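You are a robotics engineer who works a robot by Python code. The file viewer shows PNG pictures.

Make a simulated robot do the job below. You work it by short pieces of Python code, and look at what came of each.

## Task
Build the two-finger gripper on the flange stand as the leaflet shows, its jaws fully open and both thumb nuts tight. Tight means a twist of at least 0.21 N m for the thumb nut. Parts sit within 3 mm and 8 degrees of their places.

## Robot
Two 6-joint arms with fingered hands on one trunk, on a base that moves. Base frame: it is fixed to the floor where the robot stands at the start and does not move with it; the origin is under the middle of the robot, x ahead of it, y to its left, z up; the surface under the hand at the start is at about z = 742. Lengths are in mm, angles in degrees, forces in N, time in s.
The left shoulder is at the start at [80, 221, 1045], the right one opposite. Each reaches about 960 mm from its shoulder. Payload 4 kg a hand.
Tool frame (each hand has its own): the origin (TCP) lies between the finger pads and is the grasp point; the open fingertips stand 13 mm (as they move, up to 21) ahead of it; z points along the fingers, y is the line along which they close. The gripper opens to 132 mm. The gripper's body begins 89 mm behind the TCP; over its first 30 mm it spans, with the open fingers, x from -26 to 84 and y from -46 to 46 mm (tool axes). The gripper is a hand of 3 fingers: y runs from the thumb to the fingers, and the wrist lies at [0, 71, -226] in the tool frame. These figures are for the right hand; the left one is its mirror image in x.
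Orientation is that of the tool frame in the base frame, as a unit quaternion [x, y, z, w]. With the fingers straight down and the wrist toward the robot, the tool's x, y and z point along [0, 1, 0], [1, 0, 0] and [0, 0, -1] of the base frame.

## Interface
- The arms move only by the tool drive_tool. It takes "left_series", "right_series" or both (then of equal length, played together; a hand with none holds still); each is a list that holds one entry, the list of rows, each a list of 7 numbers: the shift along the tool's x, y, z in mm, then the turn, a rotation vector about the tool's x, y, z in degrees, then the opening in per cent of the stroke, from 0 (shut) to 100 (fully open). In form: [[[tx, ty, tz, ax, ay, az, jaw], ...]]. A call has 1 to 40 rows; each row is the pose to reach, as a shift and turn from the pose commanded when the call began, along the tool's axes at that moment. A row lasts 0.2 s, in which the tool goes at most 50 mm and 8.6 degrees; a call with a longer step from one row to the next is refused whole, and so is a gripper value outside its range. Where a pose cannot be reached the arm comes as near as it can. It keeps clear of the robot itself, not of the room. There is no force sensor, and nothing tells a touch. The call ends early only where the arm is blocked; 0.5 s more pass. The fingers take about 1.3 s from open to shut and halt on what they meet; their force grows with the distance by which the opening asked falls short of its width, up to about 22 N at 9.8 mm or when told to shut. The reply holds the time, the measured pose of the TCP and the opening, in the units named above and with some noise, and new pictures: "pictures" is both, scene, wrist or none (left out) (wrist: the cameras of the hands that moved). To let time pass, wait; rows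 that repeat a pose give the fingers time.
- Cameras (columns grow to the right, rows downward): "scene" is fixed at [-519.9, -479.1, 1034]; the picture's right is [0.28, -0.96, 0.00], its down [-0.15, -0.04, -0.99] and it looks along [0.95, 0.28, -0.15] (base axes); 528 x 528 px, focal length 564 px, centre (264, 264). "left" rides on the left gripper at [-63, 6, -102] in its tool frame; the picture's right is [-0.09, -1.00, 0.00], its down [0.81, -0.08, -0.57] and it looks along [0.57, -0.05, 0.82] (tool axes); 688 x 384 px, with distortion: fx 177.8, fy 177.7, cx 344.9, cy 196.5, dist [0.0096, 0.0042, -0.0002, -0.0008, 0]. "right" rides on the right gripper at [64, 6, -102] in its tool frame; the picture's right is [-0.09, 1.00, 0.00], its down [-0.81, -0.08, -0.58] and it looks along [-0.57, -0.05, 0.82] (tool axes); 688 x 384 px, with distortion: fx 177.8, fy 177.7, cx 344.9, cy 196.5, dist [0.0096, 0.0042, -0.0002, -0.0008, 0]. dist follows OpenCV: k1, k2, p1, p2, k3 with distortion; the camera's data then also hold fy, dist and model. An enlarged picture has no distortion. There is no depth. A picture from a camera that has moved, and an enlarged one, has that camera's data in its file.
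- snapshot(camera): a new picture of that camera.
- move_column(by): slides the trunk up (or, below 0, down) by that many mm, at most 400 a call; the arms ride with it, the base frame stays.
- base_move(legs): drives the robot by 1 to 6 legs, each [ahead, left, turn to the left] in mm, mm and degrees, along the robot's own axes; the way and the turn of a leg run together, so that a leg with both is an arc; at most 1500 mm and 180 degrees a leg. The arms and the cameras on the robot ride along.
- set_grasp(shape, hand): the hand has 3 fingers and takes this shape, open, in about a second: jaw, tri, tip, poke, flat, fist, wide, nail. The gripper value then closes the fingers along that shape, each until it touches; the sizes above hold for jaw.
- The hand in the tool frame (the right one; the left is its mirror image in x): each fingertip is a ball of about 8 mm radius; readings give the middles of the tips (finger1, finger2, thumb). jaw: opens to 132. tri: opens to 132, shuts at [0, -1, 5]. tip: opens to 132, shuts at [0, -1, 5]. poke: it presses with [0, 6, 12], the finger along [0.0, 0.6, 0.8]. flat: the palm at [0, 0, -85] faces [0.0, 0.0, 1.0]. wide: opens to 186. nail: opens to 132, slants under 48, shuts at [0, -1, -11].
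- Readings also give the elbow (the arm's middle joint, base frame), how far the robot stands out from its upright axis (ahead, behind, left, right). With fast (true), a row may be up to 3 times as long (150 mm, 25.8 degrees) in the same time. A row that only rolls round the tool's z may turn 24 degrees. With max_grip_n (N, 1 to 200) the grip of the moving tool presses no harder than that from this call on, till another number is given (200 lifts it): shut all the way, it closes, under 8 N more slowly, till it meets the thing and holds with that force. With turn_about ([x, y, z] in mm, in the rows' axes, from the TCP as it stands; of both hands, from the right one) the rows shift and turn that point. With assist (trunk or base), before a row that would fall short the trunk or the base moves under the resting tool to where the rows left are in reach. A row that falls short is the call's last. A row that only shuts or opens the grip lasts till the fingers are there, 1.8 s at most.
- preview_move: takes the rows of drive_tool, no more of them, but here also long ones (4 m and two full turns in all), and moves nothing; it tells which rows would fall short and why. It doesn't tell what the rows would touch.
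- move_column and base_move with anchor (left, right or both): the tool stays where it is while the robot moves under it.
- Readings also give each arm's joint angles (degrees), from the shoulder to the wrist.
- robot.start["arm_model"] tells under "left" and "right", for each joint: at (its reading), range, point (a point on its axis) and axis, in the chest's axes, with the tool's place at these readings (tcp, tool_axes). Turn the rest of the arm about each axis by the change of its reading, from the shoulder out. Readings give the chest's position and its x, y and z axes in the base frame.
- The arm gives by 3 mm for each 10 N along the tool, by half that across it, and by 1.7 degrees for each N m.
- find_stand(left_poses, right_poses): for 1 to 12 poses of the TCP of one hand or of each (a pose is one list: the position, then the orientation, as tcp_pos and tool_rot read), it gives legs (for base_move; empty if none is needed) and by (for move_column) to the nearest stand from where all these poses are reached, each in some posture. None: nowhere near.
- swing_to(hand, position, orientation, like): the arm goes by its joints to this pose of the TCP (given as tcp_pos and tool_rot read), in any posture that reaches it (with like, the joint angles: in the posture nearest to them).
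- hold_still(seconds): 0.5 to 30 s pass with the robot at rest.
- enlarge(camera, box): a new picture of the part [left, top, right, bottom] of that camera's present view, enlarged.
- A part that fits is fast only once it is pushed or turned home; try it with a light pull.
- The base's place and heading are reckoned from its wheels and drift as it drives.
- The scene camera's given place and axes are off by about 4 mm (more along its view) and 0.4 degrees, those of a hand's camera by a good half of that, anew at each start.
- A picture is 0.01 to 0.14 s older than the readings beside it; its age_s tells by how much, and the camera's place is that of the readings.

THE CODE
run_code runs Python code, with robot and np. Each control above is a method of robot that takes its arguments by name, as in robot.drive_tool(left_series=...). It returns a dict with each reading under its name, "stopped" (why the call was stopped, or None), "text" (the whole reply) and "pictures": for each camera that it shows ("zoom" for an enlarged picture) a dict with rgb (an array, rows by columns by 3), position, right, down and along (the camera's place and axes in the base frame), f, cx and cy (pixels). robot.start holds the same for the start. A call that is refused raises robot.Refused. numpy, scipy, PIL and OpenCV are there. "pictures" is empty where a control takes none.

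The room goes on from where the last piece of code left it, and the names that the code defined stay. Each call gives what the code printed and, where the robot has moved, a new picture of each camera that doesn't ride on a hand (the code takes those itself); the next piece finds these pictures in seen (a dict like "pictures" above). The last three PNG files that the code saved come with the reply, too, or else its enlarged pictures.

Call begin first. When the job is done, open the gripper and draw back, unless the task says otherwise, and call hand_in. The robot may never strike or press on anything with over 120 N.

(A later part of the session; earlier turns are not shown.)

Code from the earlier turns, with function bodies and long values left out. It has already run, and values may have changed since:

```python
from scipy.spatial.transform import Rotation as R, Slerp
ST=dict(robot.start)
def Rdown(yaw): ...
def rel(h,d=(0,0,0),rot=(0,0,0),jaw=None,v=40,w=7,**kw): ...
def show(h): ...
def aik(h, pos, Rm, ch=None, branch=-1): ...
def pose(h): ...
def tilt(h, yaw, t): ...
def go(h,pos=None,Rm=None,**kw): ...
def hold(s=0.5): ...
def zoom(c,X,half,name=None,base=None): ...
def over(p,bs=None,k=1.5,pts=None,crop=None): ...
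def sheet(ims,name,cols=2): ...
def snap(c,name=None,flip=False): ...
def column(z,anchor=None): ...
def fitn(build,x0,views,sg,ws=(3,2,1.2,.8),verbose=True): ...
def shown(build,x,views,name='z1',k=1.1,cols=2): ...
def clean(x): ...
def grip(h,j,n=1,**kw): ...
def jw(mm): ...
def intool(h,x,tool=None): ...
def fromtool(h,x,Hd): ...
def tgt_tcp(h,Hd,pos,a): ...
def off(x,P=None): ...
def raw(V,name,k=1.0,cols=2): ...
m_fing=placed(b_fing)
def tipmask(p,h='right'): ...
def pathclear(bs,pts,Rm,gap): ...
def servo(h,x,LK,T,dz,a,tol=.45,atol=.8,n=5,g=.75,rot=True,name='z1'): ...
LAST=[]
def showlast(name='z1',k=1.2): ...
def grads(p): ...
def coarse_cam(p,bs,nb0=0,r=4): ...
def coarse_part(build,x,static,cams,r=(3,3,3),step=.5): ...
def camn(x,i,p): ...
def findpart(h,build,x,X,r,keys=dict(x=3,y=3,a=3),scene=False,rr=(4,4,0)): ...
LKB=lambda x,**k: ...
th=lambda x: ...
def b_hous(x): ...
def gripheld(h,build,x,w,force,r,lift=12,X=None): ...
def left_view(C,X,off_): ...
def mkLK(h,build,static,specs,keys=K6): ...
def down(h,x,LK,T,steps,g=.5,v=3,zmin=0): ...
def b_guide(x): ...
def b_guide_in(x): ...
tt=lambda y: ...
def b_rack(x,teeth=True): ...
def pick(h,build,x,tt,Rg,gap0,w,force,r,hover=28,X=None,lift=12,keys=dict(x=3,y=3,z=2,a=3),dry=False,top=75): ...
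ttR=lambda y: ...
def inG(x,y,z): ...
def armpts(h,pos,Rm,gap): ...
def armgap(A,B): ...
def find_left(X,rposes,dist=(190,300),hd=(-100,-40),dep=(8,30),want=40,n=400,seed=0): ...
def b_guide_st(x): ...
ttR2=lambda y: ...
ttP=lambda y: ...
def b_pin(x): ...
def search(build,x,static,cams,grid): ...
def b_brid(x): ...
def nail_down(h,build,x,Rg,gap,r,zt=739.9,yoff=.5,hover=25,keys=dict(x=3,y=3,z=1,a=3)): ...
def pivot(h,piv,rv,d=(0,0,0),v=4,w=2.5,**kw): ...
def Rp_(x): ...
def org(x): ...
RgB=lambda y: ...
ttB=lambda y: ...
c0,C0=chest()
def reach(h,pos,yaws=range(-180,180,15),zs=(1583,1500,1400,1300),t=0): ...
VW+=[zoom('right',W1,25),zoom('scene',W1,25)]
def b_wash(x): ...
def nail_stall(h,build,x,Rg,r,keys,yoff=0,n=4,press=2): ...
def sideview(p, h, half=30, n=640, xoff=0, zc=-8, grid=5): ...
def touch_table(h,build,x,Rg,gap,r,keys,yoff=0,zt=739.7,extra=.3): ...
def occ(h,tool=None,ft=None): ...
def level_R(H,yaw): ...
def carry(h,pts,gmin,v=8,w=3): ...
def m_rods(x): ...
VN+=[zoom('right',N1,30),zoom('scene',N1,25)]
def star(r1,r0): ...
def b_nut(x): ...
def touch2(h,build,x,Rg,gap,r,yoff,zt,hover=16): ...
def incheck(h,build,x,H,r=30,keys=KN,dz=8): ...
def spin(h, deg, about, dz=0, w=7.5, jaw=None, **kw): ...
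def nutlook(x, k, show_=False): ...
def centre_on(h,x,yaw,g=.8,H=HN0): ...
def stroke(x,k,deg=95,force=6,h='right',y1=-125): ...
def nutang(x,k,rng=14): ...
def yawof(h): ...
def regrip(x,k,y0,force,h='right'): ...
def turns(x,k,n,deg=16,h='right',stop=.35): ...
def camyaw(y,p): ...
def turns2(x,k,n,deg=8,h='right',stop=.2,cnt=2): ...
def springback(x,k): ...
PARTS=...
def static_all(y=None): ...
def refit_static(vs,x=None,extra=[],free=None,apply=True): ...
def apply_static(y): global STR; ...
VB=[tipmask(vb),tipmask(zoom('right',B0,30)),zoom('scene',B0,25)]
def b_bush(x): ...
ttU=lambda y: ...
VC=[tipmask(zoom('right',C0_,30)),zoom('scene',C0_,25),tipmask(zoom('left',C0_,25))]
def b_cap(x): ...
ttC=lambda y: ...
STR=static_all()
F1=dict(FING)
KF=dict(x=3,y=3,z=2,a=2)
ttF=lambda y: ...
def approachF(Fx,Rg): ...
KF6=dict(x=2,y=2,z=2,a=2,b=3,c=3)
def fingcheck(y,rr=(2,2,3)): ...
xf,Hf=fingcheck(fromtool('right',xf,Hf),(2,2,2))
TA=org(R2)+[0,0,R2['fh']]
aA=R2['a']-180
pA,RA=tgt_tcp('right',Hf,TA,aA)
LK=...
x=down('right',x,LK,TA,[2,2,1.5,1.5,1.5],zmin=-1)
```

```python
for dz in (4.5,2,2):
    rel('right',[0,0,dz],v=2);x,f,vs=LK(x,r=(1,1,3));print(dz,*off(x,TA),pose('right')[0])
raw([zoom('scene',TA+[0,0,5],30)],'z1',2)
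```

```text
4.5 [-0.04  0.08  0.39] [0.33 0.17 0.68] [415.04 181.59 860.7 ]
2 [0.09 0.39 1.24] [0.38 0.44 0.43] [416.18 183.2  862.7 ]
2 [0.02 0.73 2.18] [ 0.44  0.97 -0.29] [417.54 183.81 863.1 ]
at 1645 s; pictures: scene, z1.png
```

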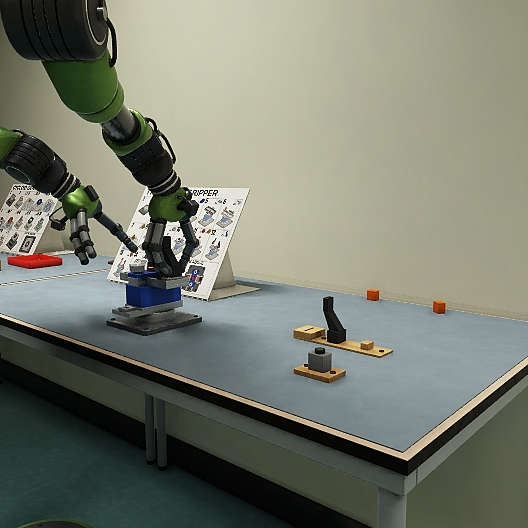

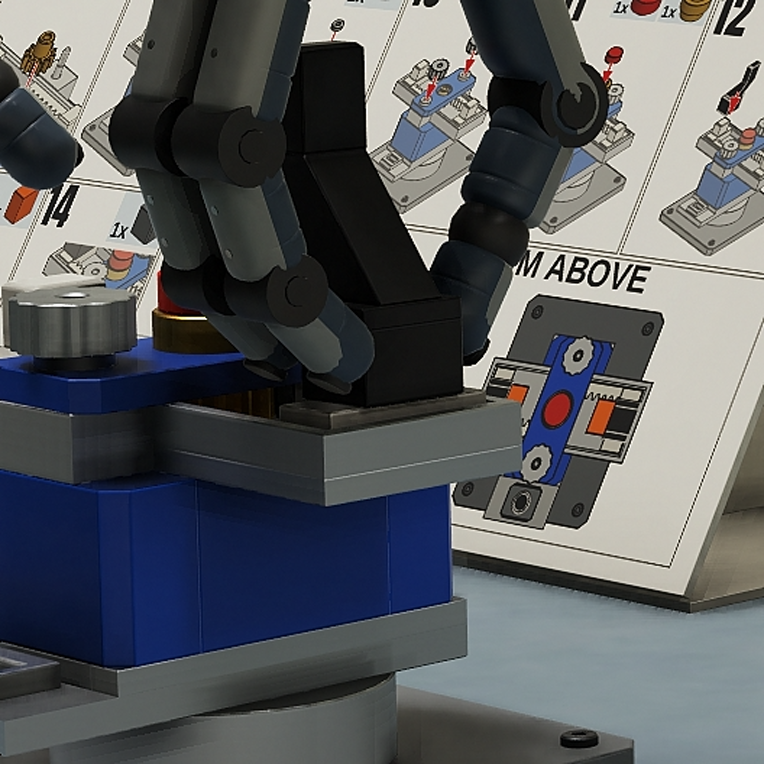

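```python
rel('right',[0,-.6,-4],v=2);x,f,vs=LK(dict(x,z=TA[2]+.5),r=(1,1,2));print(*off(x,TA),pose('right')[0])
rel('right',[0,0,-1.5],v=2);x,f,vs=LK(x,r=(1,1,2));print(*off(x,TA),pose('right')[0])
rel('right',[0,0,1.5],v=2)
grip('right',jw(44),3);x,f,vs=LK(x,r=(1,1,2));print(*off(x,TA),pose('right')[0])
print(pathclear(m_fing(x),[pose('right')[0],pose('right')[0]+[0,0,90]],pose('right')[1],44))
rel('right',[0,0,40],v=8)
x,f,vs=LK(x,r=(1,1,2));print(*off(x,TA));showlast(k=1.35)
PARTS['fa']=[m_fing,clean(x)];STR=static_all()
rel('right',[0,0,55],v=12)
```

```text
[ 0.16 -0.1   0.39] [0.61 0.39 0.28] [416.26 183.02 862.6 ]
[ 0.13 -0.    0.38] [0.64 0.37 0.4 ] [415.92 182.54 860.9 ]
[ 0.14 -0.15  0.33] [0.35 0.26 0.26] [418.6  183.41 861.  ]
[5.6]
[ 0.25 -0.2   0.39] [0.22 0.06 0.21]
at 1652 s; pictures: scene, z1.png
```

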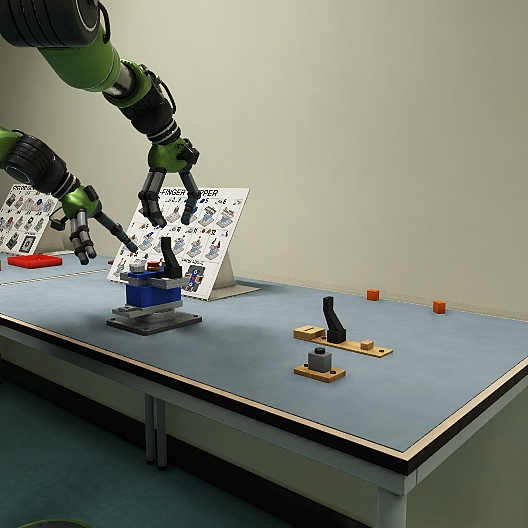

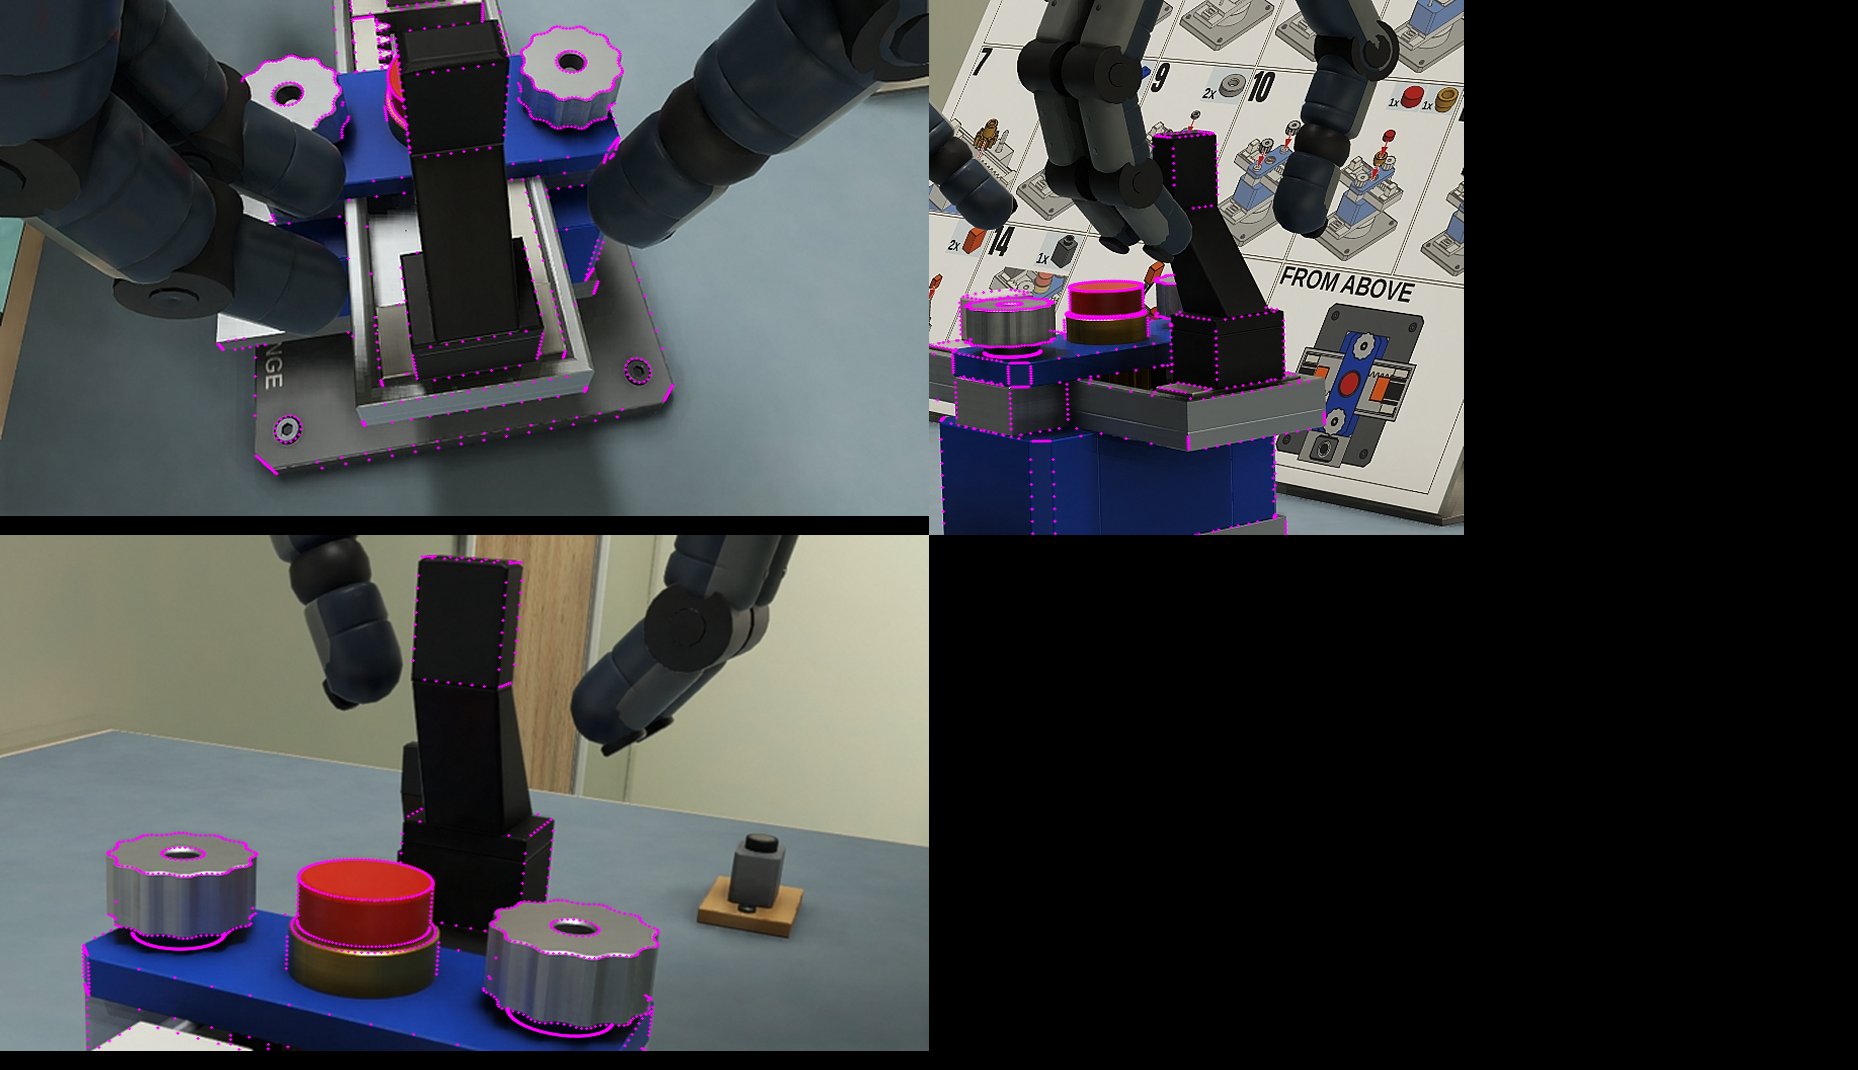

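```python
for tz in (1560,1550,1540,1530):
    print(tz,[round(aik('right',[535,-116,z],Rdown(0),(np.array([c0[0],c0[1],tz]),C0))[1]) for z in (762,800,850)])
go('left',[370,430,980],tilt('left',-140,12),v=25)
go('right',[500,100,960],Rdown(130),v=30);go('right',[545,-60,920],Rdown(70),v=30)
column(1540)
Rg=Rdown(-.36)
go('right',[535,-116,850],Rdown(20),jaw=jw(46),v=20);go('right',[535,-116,845],Rg,v=20);hold(.5)
X=org(F1)+[0,5,30]
v=tipmask(zoom('right',X,55));s=tipmask(zoom('scene',X+[0,0,10],55))
y=coarse_part(m_fing,clean(F1),[],[v],(3,3,2));y=fitn(m_fing,y,[v,s],dict(x=2,y=2,z=1,a=2),ws=(1.5,1,.7));shown(m_fing,y,[v,s],'z1',1.3);F1=clean(y)
print(pathclear(m_fing(F1),[org(F1)+[0,0,105],org(F1)+[0,0,19]],Rg,44))
```

```text
1560 [-29, 17, 5]
1550 [-21, 14, 3]
1540 [24, 12, 1]
1530 [20, 9, -1]
fit {'x': (534.82, 0.59), 'y': (-115.98, 0.63), 'z': (745.93, 0.83), 'a': (-0.32, 0.57)} n [79, 115] med [0.05, 0.13]
[7.4]
at 1665 s; pictures: scene, z1.png
```

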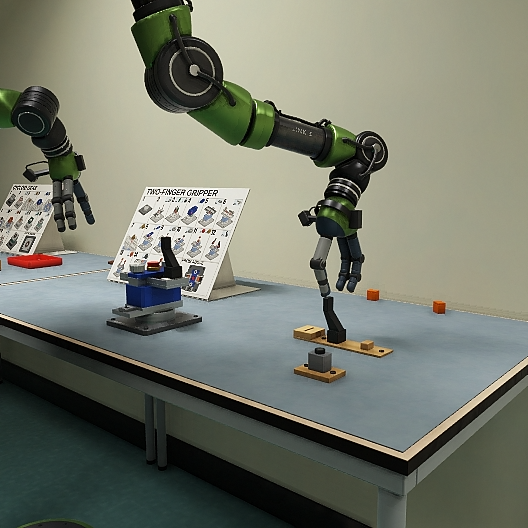

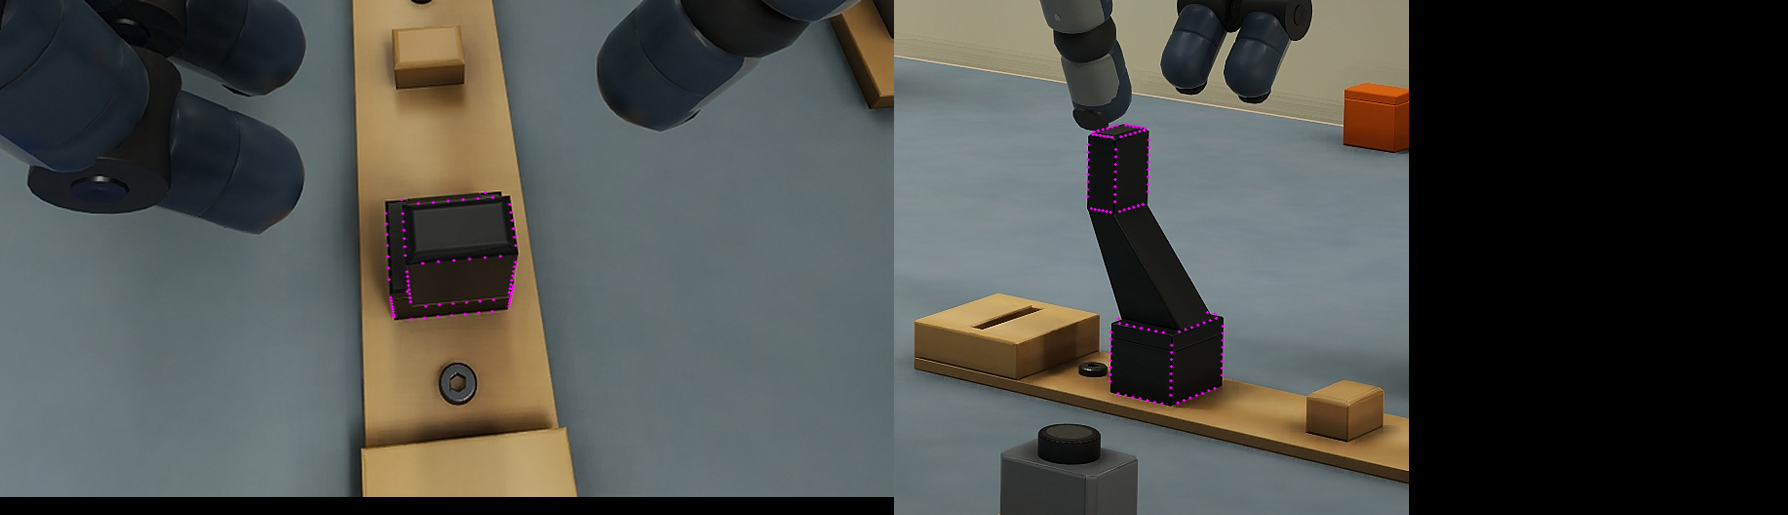

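```python
go('right',ttF(F1)+[0,0,50],Rg,v=10);column(1528);show('right')
y=approachF(F1,Rg);showlast();raw([zoom('scene',org(F1)+[0,0,35],50)],'z2',1.5)
```

```text
right [ 535.36 -116.15  801.8 ] yaw -0.6 z [0.003, 0.008, -1.0] gap 46.5 q [  25.7   16.5    0.    53.2  -15.9 -106.4  -24.3] t 1666.9
fit {'x': (534.97, 0.2), 'y': (-117.1, 0.4), 'z': (746.18, 0.81), 'a': (-0.04, 0.68)} n [77] med [0.05]
[ -0.78  -1.9  -33.92]
fit {'x': (534.46, 0.2), 'y': (-117.3, 0.4), 'z': (746.79, 0.65), 'a': (0.28, 0.7)} n [79] med [0.11]
[ 0.12  0.61 -6.01]
fit {'x': (535.28, 0.2), 'y': (-116.29, 0.38), 'z': (746.13, 0.66), 'a': (-0.12, 0.7)} n [79] med [0.08]
[ 0.48  0.21 -1.37] [ 535.3  -116.51  766.  ]
fit {'x': (534.76, 0.2), 'y': (-116.1, 0.37), 'z': (746.55, 0.61), 'a': (-0.12, 0.69)} n [79] med [0.06]
[-0.98  1.51 -1.55] [ 536.24 -117.62  766.6 ]
fit {'x': (535.52, 0.2), 'y': (-116.73, 0.38), 'z': (746.0, 0.62), 'a': (0.08, 0.7)} n [79] med [0.07]
[ 1.82 -1.93 -0.1 ] [ 534.21 -114.81  764.6 ]
at 1672 s; pictures: scene, z1.png, z2.png
```

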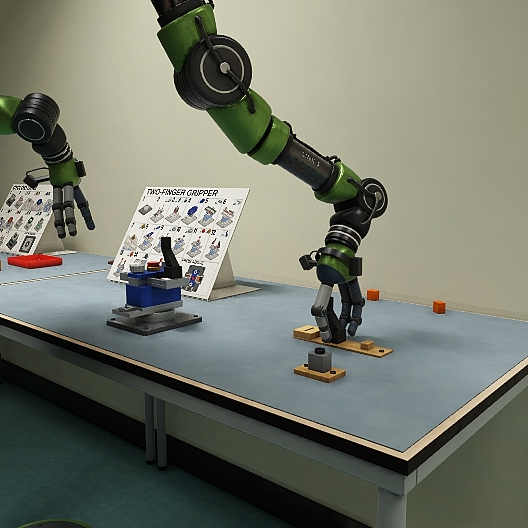

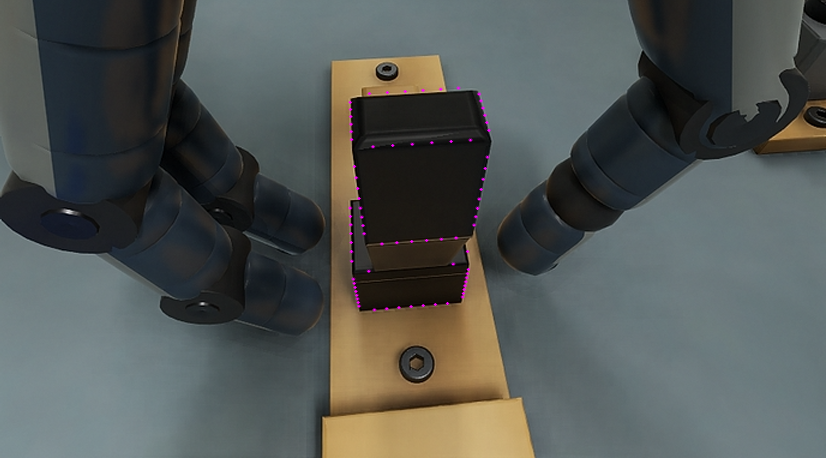

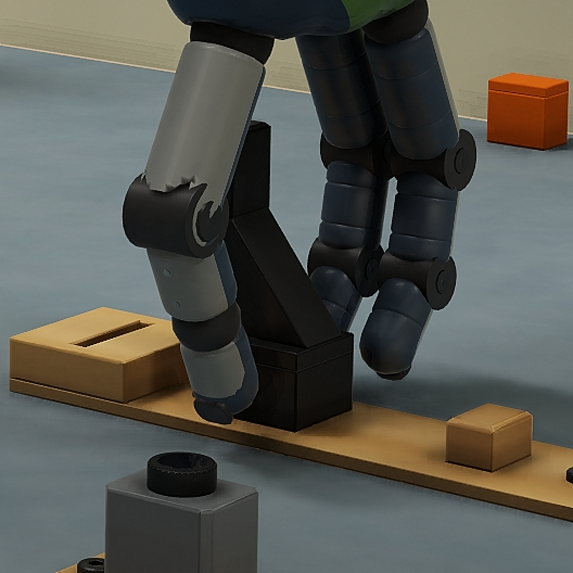

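```python
def Rcam(p): return np.stack([p['right'],p['down'],p['along']],1)
Vall=[p for p in VN+VW+VB+VC+LAST[2]+[v] if p['cam']=='right']+[snap('right') for i in range(6)]
tm=np.array([p['tool'][1].T@(p['position']-p['tool'][0]) for p in Vall]);print(tm.round(1))
CM_t=np.median(tm,0);CM_R=R.from_matrix([p['tool'][1].T@Rcam(p) for p in Vall]).mean().as_matrix()
def toolfromcam(p):
    Rt=Rcam(p)@CM_R.T;return p['position']-Rt@CM_t,Rt
y=findpart('right',m_fing,y,org(F1)+[0,8,35],50,KF,(2,2,2));print(intool('right',y,toolfromcam(LAST[2][0]))[0],intool('right',y)[0])
```

```text
[[  61.4    8.  -103. ]
 [  63.     8.  -103.4]
 [  64.     6.  -103.4]
 [  64.     6.3 -103.5]
 [  63.     8.8 -103. ]
 [  63.5    6.7 -102.4]
 [  64.4    6.6 -102.3]
 [  63.5    6.5 -103. ]
 [  65.1    6.  -102. ]
 [  64.3    5.2 -101.7]
 [  64.3    5.2 -101.7]
 [  64.3    5.2 -101.7]
 [  64.3    5.2 -101.7]
 [  64.3    5.2 -101.7]
 [  64.3    5.2 -101.7]]
fit {'x': (534.19, 0.19), 'y': (-116.67, 0.36), 'z': (746.08, 0.56), 'a': (-0.4, 0.67)} n [80] med [0.06]
[ 0.01 -1.48 20.07] [-0.02 -2.44 20.62]
at 1672 s; pictures: 4376_zoom.png
```

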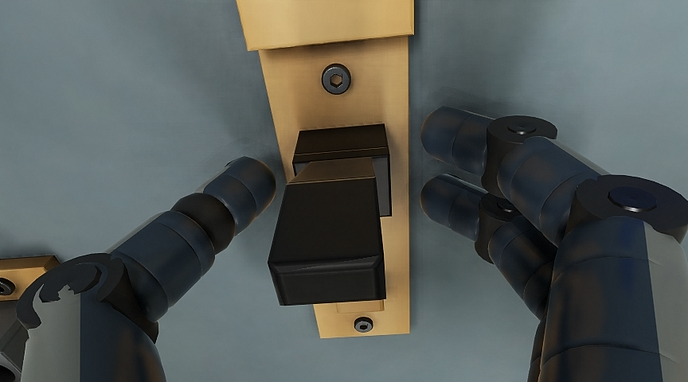

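```python
rel('right',[-.7,0,-1.2],v=3)
grip('right',jw(33));grip('right',0,2,max_grip_n=12);print(ST['right_finger_gap'],ST['right_fingertips'],pose('right')[0])
rel('right',[0,0,8],v=3);y,Hf=fingcheck(dict(y,z=y['z']+7,b=0,c=0));print(pose('right')[0])
if y['z']>749:
    rel('right',[0,0,18],v=4);y,Hf=fingcheck(dict(y,z=y['z']+18))
showlast(k=1.3);xf=y
```

```text
25.8 [[11.4, 19.7, 5.3], [-11.5, 19.6, 5.2], [-0.3, -19.4, 3.1]] [ 536.17 -116.01  763.3 ]
fit {'x': (533.7, 0.63), 'y': (-116.45, 0.68), 'z': (753.75, 0.82), 'a': (-1.72, 0.81), 'b': (0.78, 0.34), 'c': (0.69, 0.37)} n [75, 61] med [0.12, 0.14]
in hand [ 0.15 -1.84 16.94] [-0.02  0.01 -1.  ] 25.7
[ 535.52 -116.52  770.7 ]
fit {'x': (534.15, 0.64), 'y': (-118.04, 0.69), 'z': (771.24, 0.87), 'a': (-1.29, 0.73), 'b': (1.23, 0.37), 'c': (0.02, 0.36)} n [72, 38] med [0.13, 0.08]
in hand [-2.18 -1.6  19.17] [-0.01  0.02 -1.  ] 25.7
at 1677 s; pictures: scene, z1.png
```

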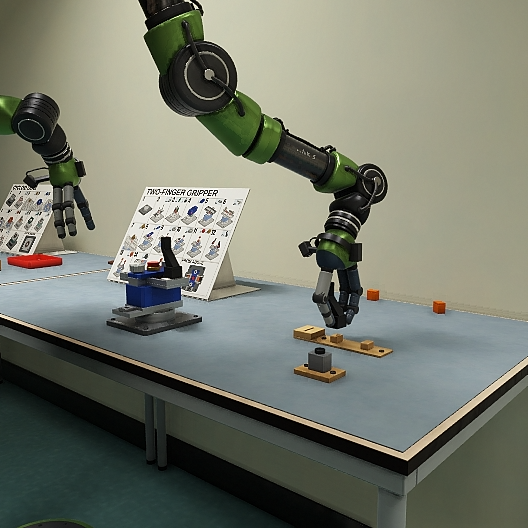

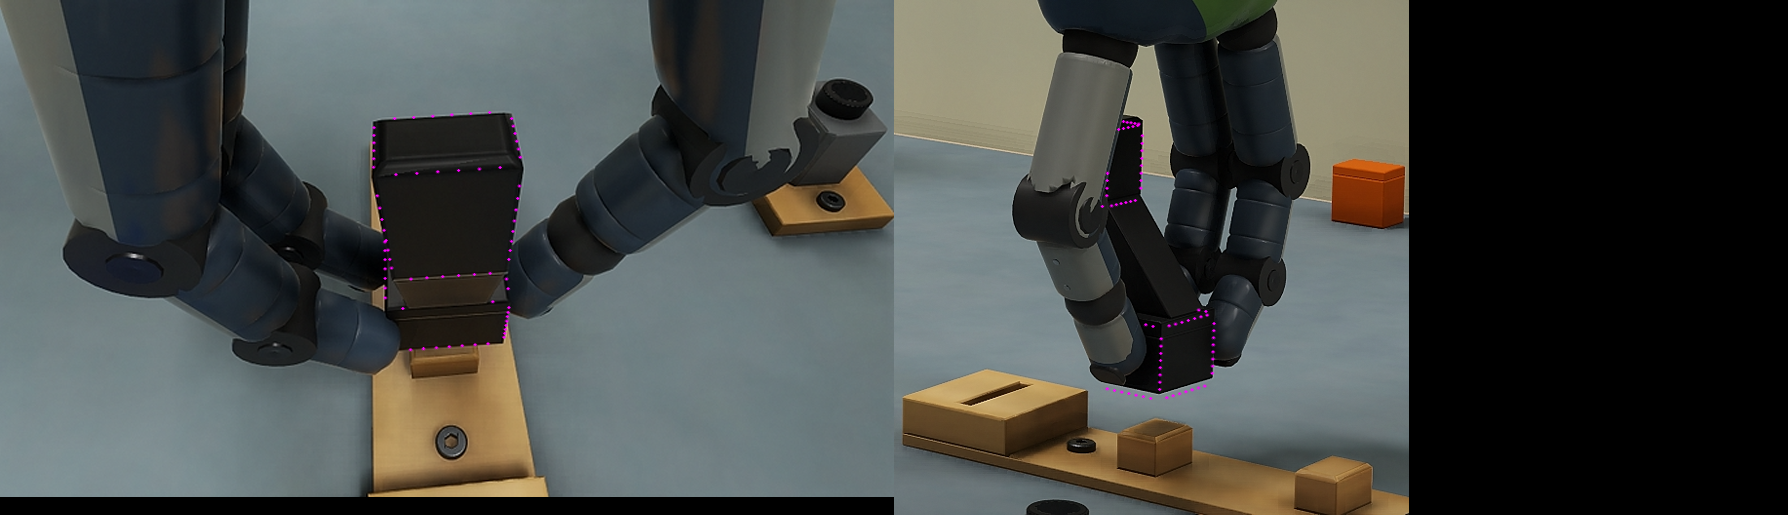

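```python
carry('right',[([545,-90,815],Rdown(30)),([560,0,830],Rdown(90))],20,v=14,w=5)
column(1583)
carry('right',[([550,110,915],Rdown(130))],20,v=16,w=5)
xf,Hf=fingcheck(fromtool('right',xf,Hf),(2,2,2));showlast(k=1.3)
R1=PARTS['r1'][1];TB=org(R1)+[0,0,R1['fh']];aB=R1['a']+180;print(TB,aB)
pB,RB=tgt_tcp('right',Hf,TB,aB);print(pB,RB[:,2])
ST_=STR
L=find_left(TB+[0,0,15],[(pB,RB,28),(pB+[0,0,95],RB,44),(np.array([520,300,925.]),RB,28)],dist=(200,340),hd=(-125,-50),dep=(8,28),want=45,n=700)
for o in L[:6]: print(o)
```

```text
at [545 -90 815] gap 25.7
at [560   0 830] gap 25.7
at [550 110 915] gap 24.0
fit {'x': (550.41, 0.68), 'y': (111.11, 0.63), 'z': (898.25, 0.86), 'a': (128.01, 0.89), 'b': (0.12, 0.31), 'c': (-0.3, 0.38)} n [73, 106] med [0.1, 0.15]
in hand [-0.58 -0.09 17.65] [-0.  0. -1.] 24.0
[418.67 304.21 841.57] 179.47617086914778
[418.66 303.61 859.22] [-0.  0. -1.]
(208.76832981958015, array([491.14, 488.64, 908.81]), -7.675114358046326, 59, 75, -111, 15)
(208.84953662103715, array([454.04, 501.7 , 908.11]), 3.4042151283356645, 56, 76, -100, 14)
(209.95546033580007, array([465.45, 504.5 , 888.27]), 3.6963231406472694, 61, 77, -103, 9)
(209.9572041922967, array([325.14, 477.33, 895.16]), -18.875671734588217, 55, 67, -62, 11)
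(210.37014452912848, array([308.28, 471.01, 906.82]), -8.26037798171102, 48, 67, -57, 14)
(211.5553763682801, array([533.49, 468.35, 904.57]), -11.137074111176503, 52, 82, -125, 13)
at 1686 s; pictures: scene, z1.png
```

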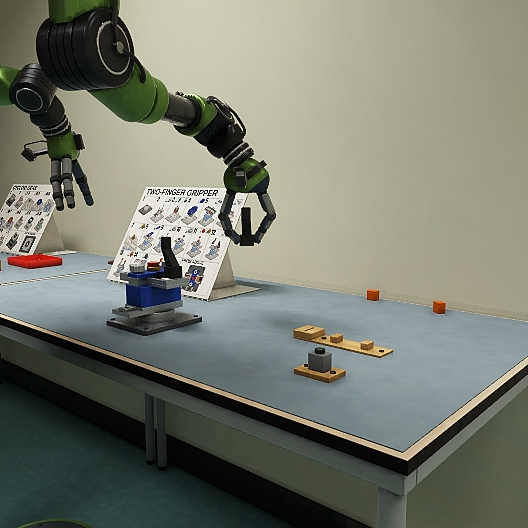

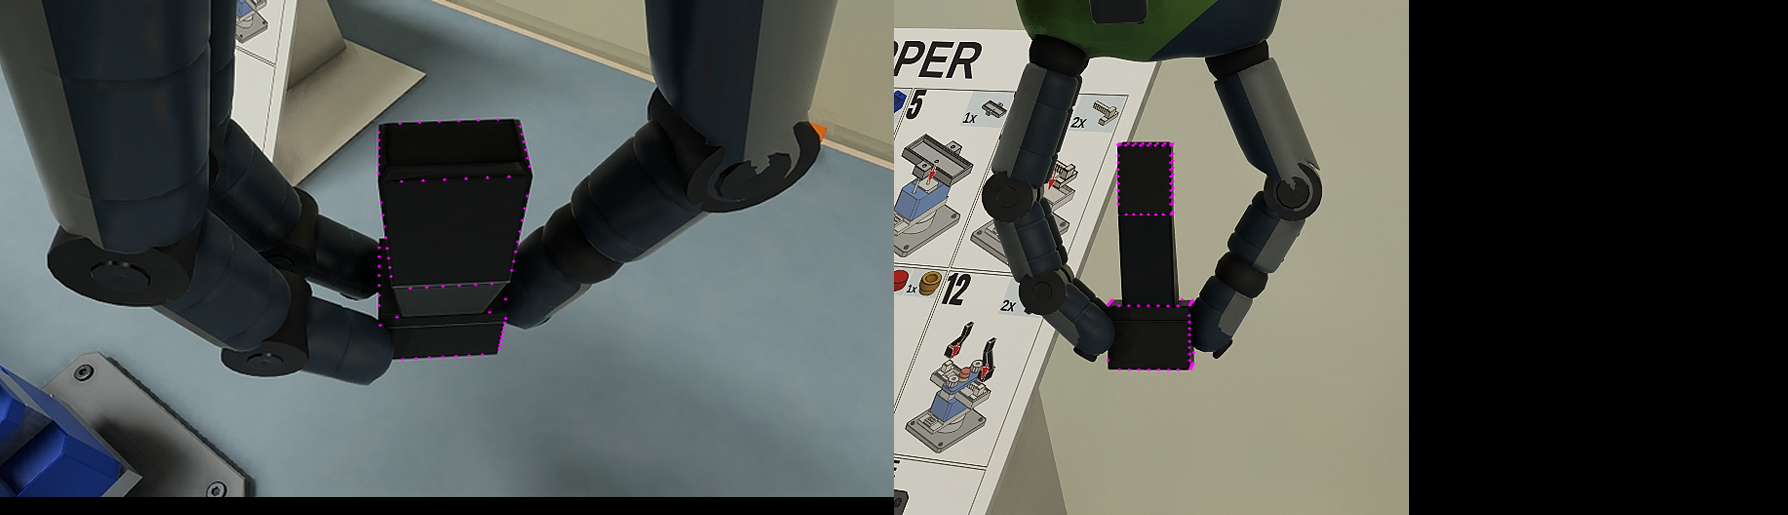

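```python
left_view([322,488,903],TB+[0,0,15],-15)
print(armgap(armpts('left',*pose('left'),132),armpts('right',pB,RB,28)),armgap(armpts('left',*pose('left'),132),armpts('right',pB+[0,0,95],RB,44)))
pts=[np.array([540,200,930.]),np.array([515,303,925.]),pB+[0,0,55],pB+[0,0,28]]
print(pathclear(STR,pts,RB,28))
carry('right',[(pts[0],Rdown(155)),(pts[1],RB),(pts[2],RB),(pts[3],RB)],20,v=15,w=5)
LK=mkLK('right',m_fing,STR,[('right',lambda o:o+[0,-8,22],58),('scene',TB+[0,-15,35],60),('left',TB+[0,-5,25],50)],keys=KF6)
x,f,vs=LK(fromtool('right',xf,Hf),verbose=True);print(off(x,TB));showlast(k=1.35)
```

```text
left [377.69 397.89 840.3 ] yaw -152.2 z [0.21, -0.405, -0.89] gap 131.9 q [-40.7 -33.8   0.   92.5 -57.9 -33.3 -58.9] t 1688.2
60.86439735954514 77.94396149590254
[59.0, 44.9, 19.6]
at [540. 200. 930.] gap 24.8
at [515. 303. 925.] gap 24.8
at [419. 304. 914.] gap 24.7
at [419. 304. 887.] gap 24.6
fit {'x': (416.94, 0.23), 'y': (306.63, 0.36), 'z': (867.77, 0.15), 'a': (179.39, 0.9), 'b': (0.65, 0.36), 'c': (-0.76, 0.33)} n [484, 1141, 1127] med [0.17, 0.15, 0.14]
  cam shifts [array([-0.06, -2.34, -1.71]), array([ 0.23, -0.3 , -0.09]), array([-0.29, -0.18, -2.13])]
(array([-1.73,  2.43, 26.2 ]), array([179.39,   0.65,  -0.76]))
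at 1696 s; pictures: scene, z1.png
```

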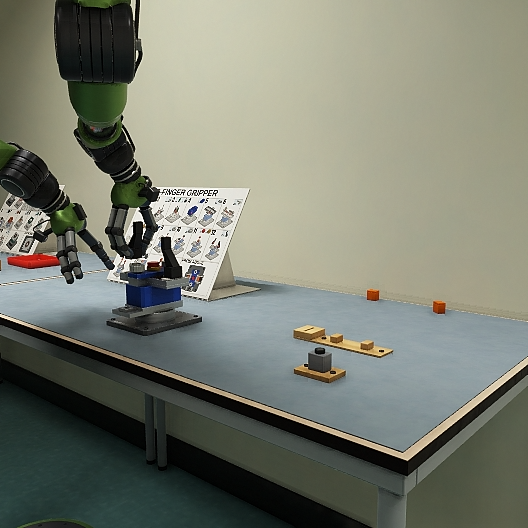

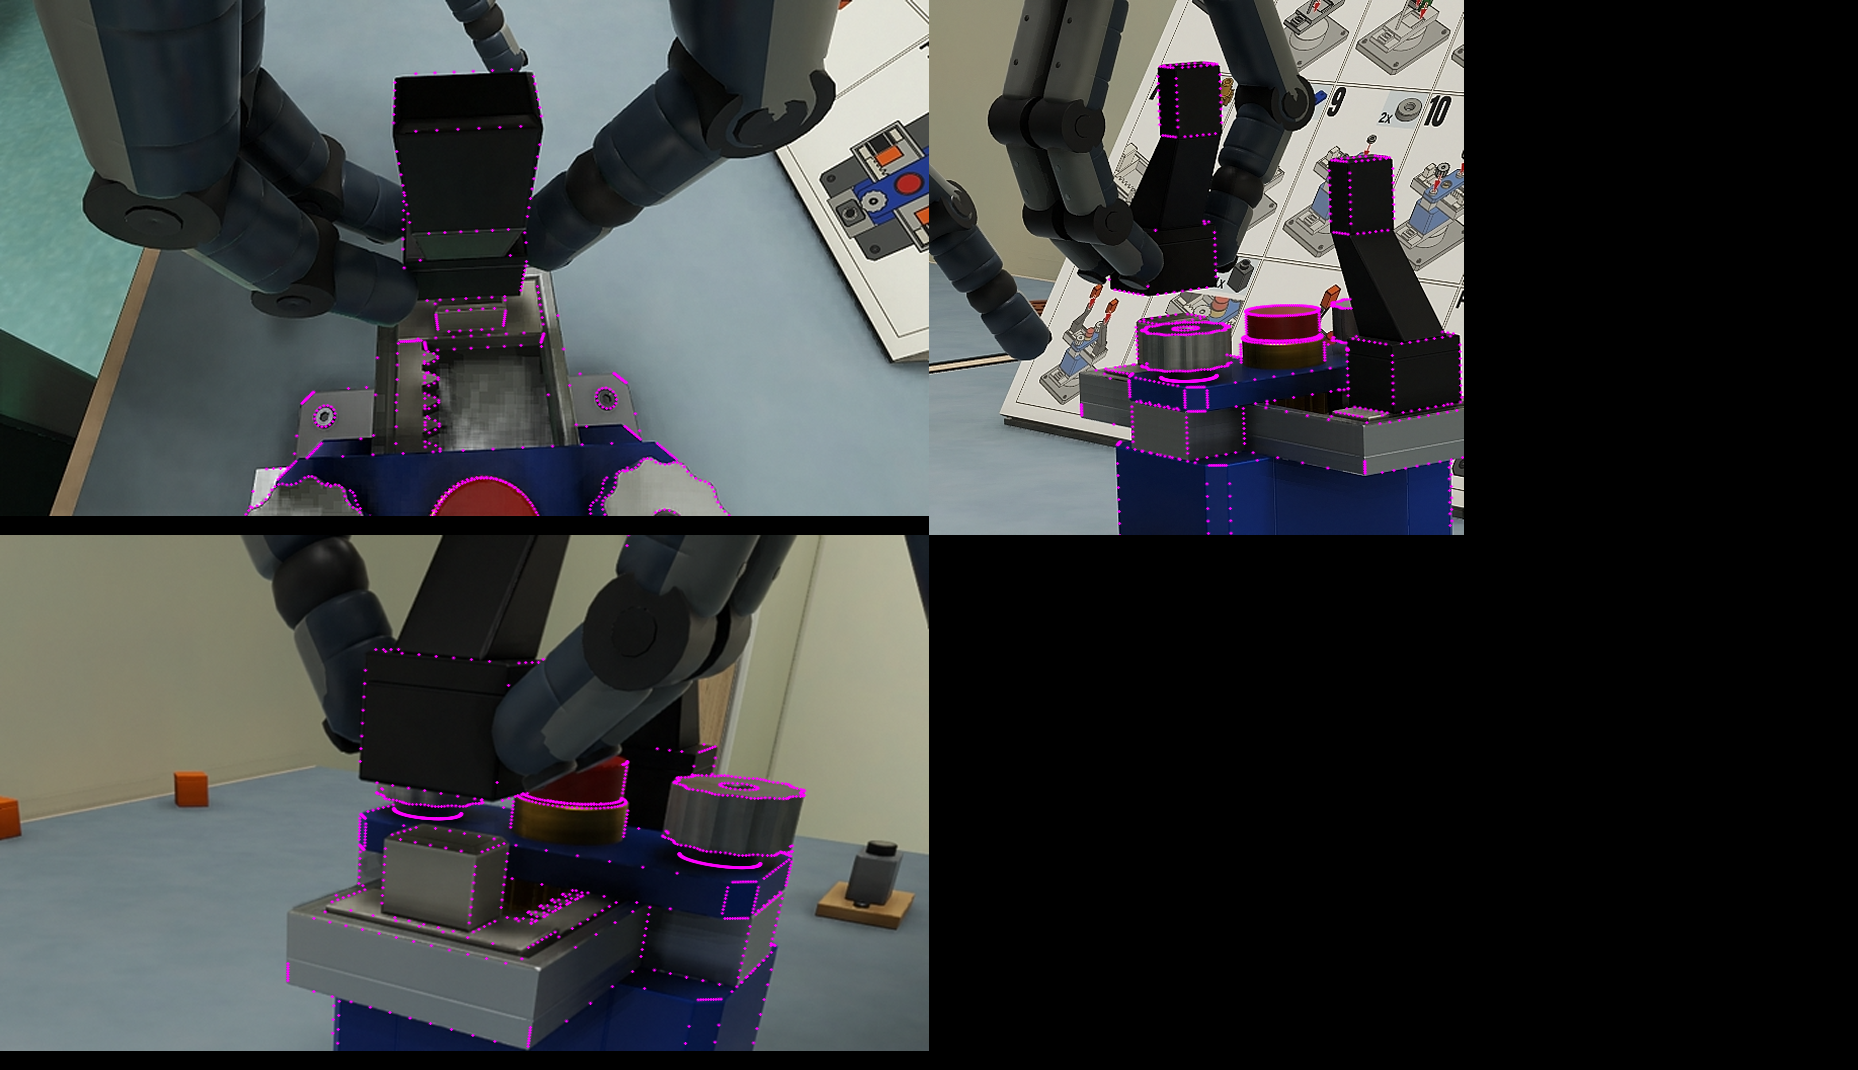

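```python
x=servo('right',clean(x),LK,TB,18.5,aB,tol=.45,atol=1.0,rot=True,g=.6)
x=down('right',x,LK,TB,[3,3,3,3,3],zmin=0)
e=off(x,TB)[0]
if e[2]<6.5: x=down('right',x,LK,TB,[2,2,1.5,1.5,1.5],zmin=-1)
showlast(k=1.35);print(ST['right_fingertips'])
```

```text
servo [ 0.27  0.51 19.27] [179.37   0.52  -0.15]
servo [ 0.76 -0.54 18.7 ] [179.26   0.6   -0.15]
servo [ 0.41 -0.5  18.43] [179.23   0.61  -0.17]
servo [ 0.33 -0.51 18.41] [179.13   0.58  -0.18]
servo [ 0.17  0.26 18.47] [179.17   0.63  -0.14]
down 3 [-0.39  0.39 15.93] [178.86   0.62  -0.47] tcp [418.3  303.87 876.4 ] gap 24.6
down 3 [-0.53  0.34 13.2 ] [178.85   0.52  -0.48] tcp [418.65 302.83 873.2 ] gap 24.6
down 3 [-0.68  0.08  9.92] [179.     0.58  -0.24] tcp [418.98 303.08 868.5 ] gap 24.6
down 3 [-0.09 -0.17  6.89] [178.88   0.5   -0.27] tcp [418.49 302.21 866.3 ] gap 24.5
down 3 [-0.41 -0.17  3.31] [178.84   0.52  -0.3 ] tcp [418.22 302.09 863.1 ] gap 24.5
down 2 [-0.34  0.04  1.84] [178.79   0.51  -0.34] tcp [418.05 303.44 861.9 ] gap 24.5
down 2 [-0.15  0.34  0.81] [179.02   0.    -0.31] tcp [418.71 301.98 860.8 ] gap 24.6
down 1.5 [-0.13  0.31  0.28] [179.07   0.    -0.21] tcp [420.25 302.45 859.3 ] gap 24.8
down 1.5 [-0.17  0.2   0.82] [179.05   0.03  -0.07] tcp [420.12 302.5  859.3 ] gap 24.8
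down 1.5 [-0.12  0.38  0.26] [179.07   0.09  -0.16] tcp [420.08 302.59 859.  ] gap 25.0
[[12.1, 20.1, 4.7], [-11.9, 20.1, 4.4], [-0.1, -20.3, 3.1]]
at 1705 s; pictures: scene, z1.png
```

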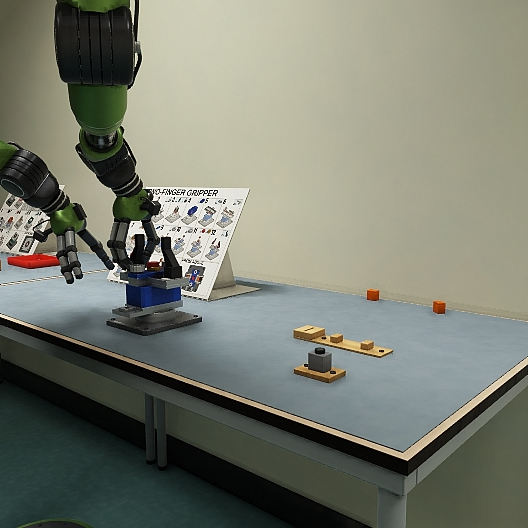

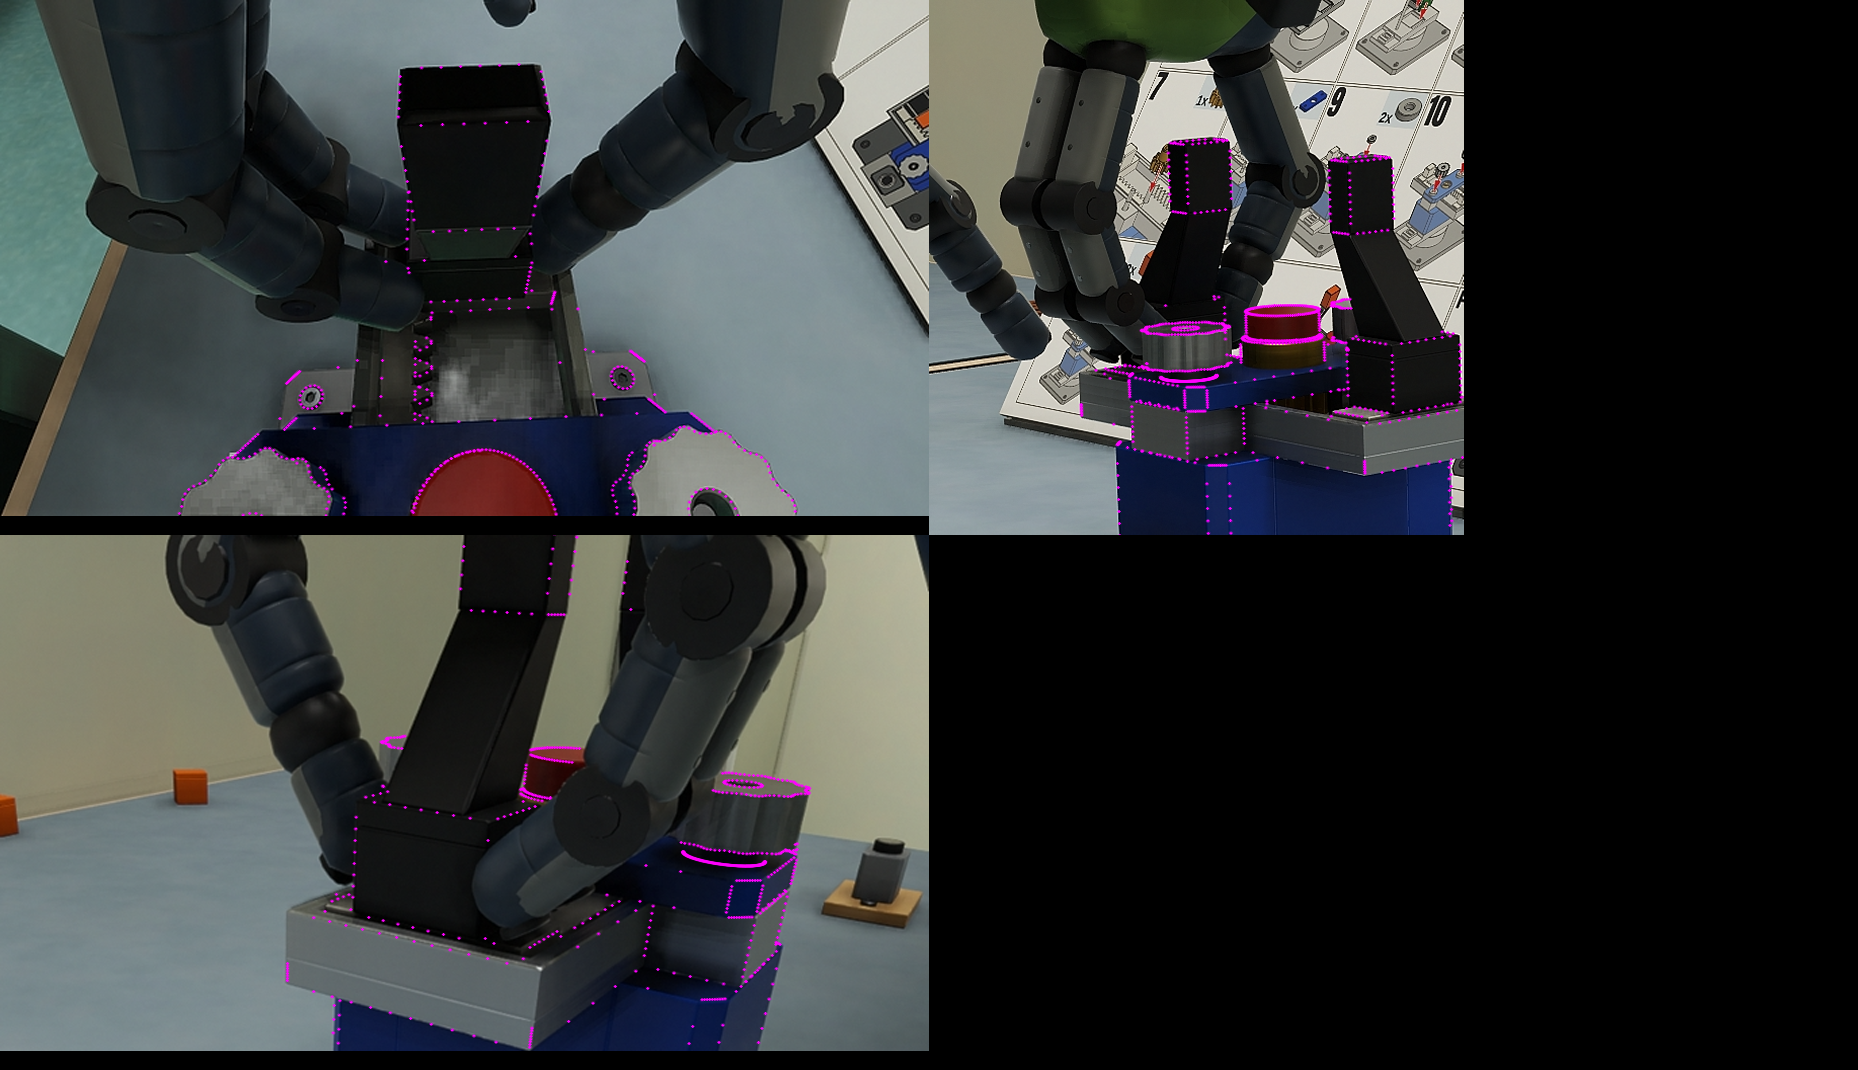

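```python
V=[zoom('left',TB+[0,0,0],20)]
for dz in (5,2,1.2):
    rel('right',[0,0,dz],v=2);x,f,vs=LK(x,r=(1,1,3));print(dz,*off(x,TB),pose('right')[0])
    if off(x,TB)[0][2]>1.6: break
V.append(zoom('left',TB+[0,0,0],20))
sheet([(255*(over(p,k=1.35)/255.)**.6).astype(np.uint8) for p in V],'z1',2)
```

```text
5 [-0.07  0.12  1.1 ] [179.29   0.04  -0.4 ] [419.58 303.46 861.1 ]
2 [-0.01  0.26  1.13] [179.08  -0.16  -0.45] [419.54 303.55 861.3 ]
1.2 [0.2  0.   2.51] [178.96   0.25  -1.57] [418.76 303.32 862.8 ]
at 1708 s; pictures: scene, z1.png
```

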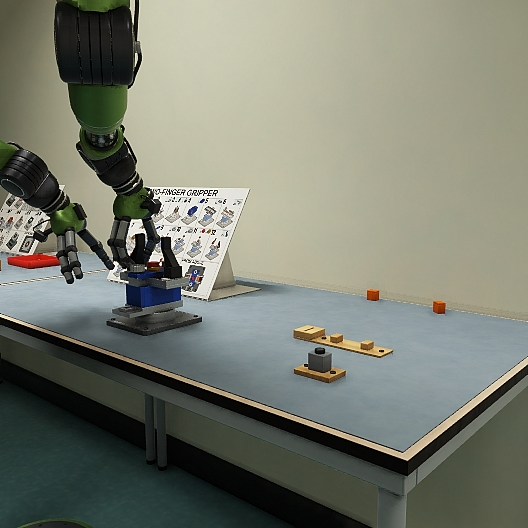

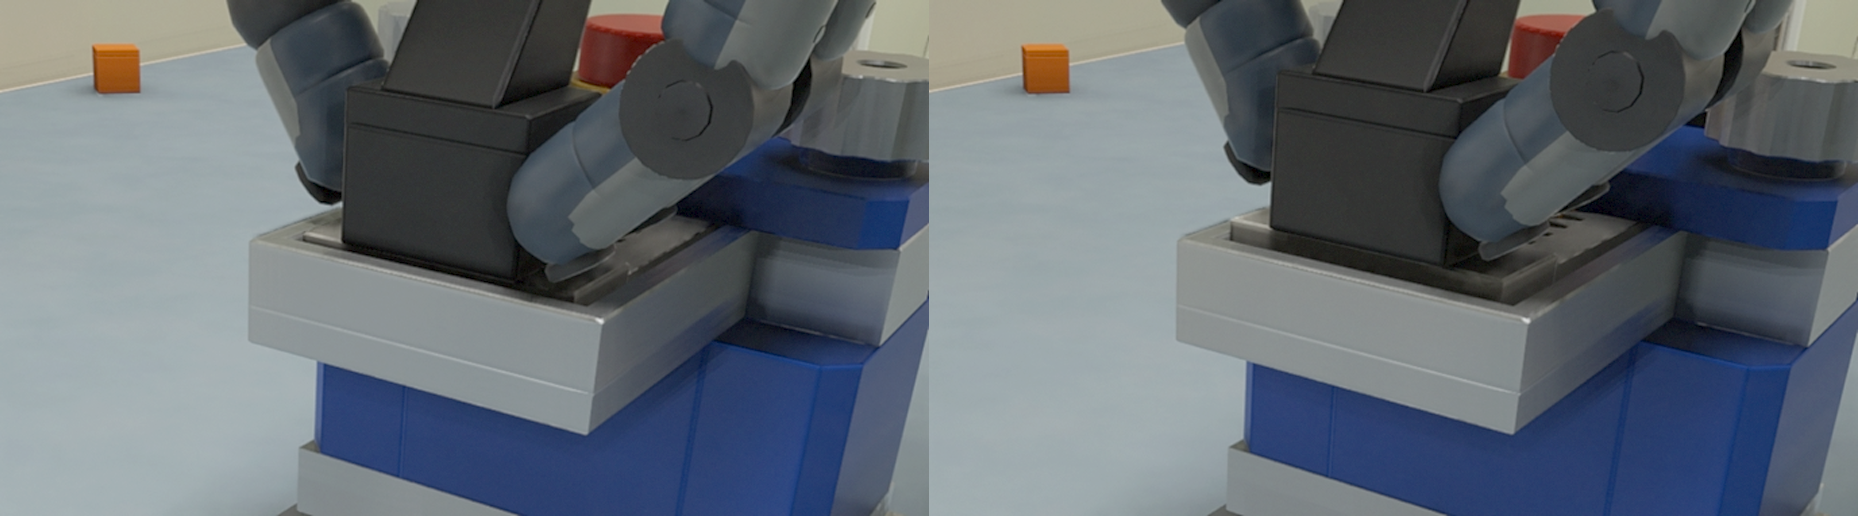

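```python
rel('right',[0,.2,-3.5],v=2);x,f,vs=LK(dict(x,z=TB[2]+.5,c=-.3),r=(1,1,2));print(*off(x,TB),pose('right')[0])
rel('right',[0,0,-1.5],v=2);x,f,vs=LK(x,r=(1,1,2));print(*off(x,TB),pose('right')[0])
rel('right',[0,0,1.2],v=2)
grip('right',jw(44),3);x,f,vs=LK(x,r=(1,1,2));print(*off(x,TB),pose('right')[0])
print(pathclear(m_fing(x),[pose('right')[0],pose('right')[0]+[0,0,90]],pose('right')[1],44))
rel('right',[0,0,40],v=8);rel('right',[0,0,50],v=12)
x,f,vs=LK(x,r=(1,1,2));print(*off(x,TB));showlast(k=1.35)
PARTS['fb']=[m_fing,clean(x)];STR=static_all()
```

```text
[ 0.08 -0.09  1.58] [179.26   0.08  -0.85] [421.06 302.6  862.4 ]
[0.09 0.23 0.94] [179.08   0.07  -0.64] [419.96 301.88 860.3 ]
[0.14 0.1  0.87] [179.33  -0.01  -0.58] [420.98 301.57 859.6 ]
[5.5]
[-0.02  0.23  0.32] [179.42  -0.32  -0.38]
at 1715 s; pictures: scene, z1.png
```

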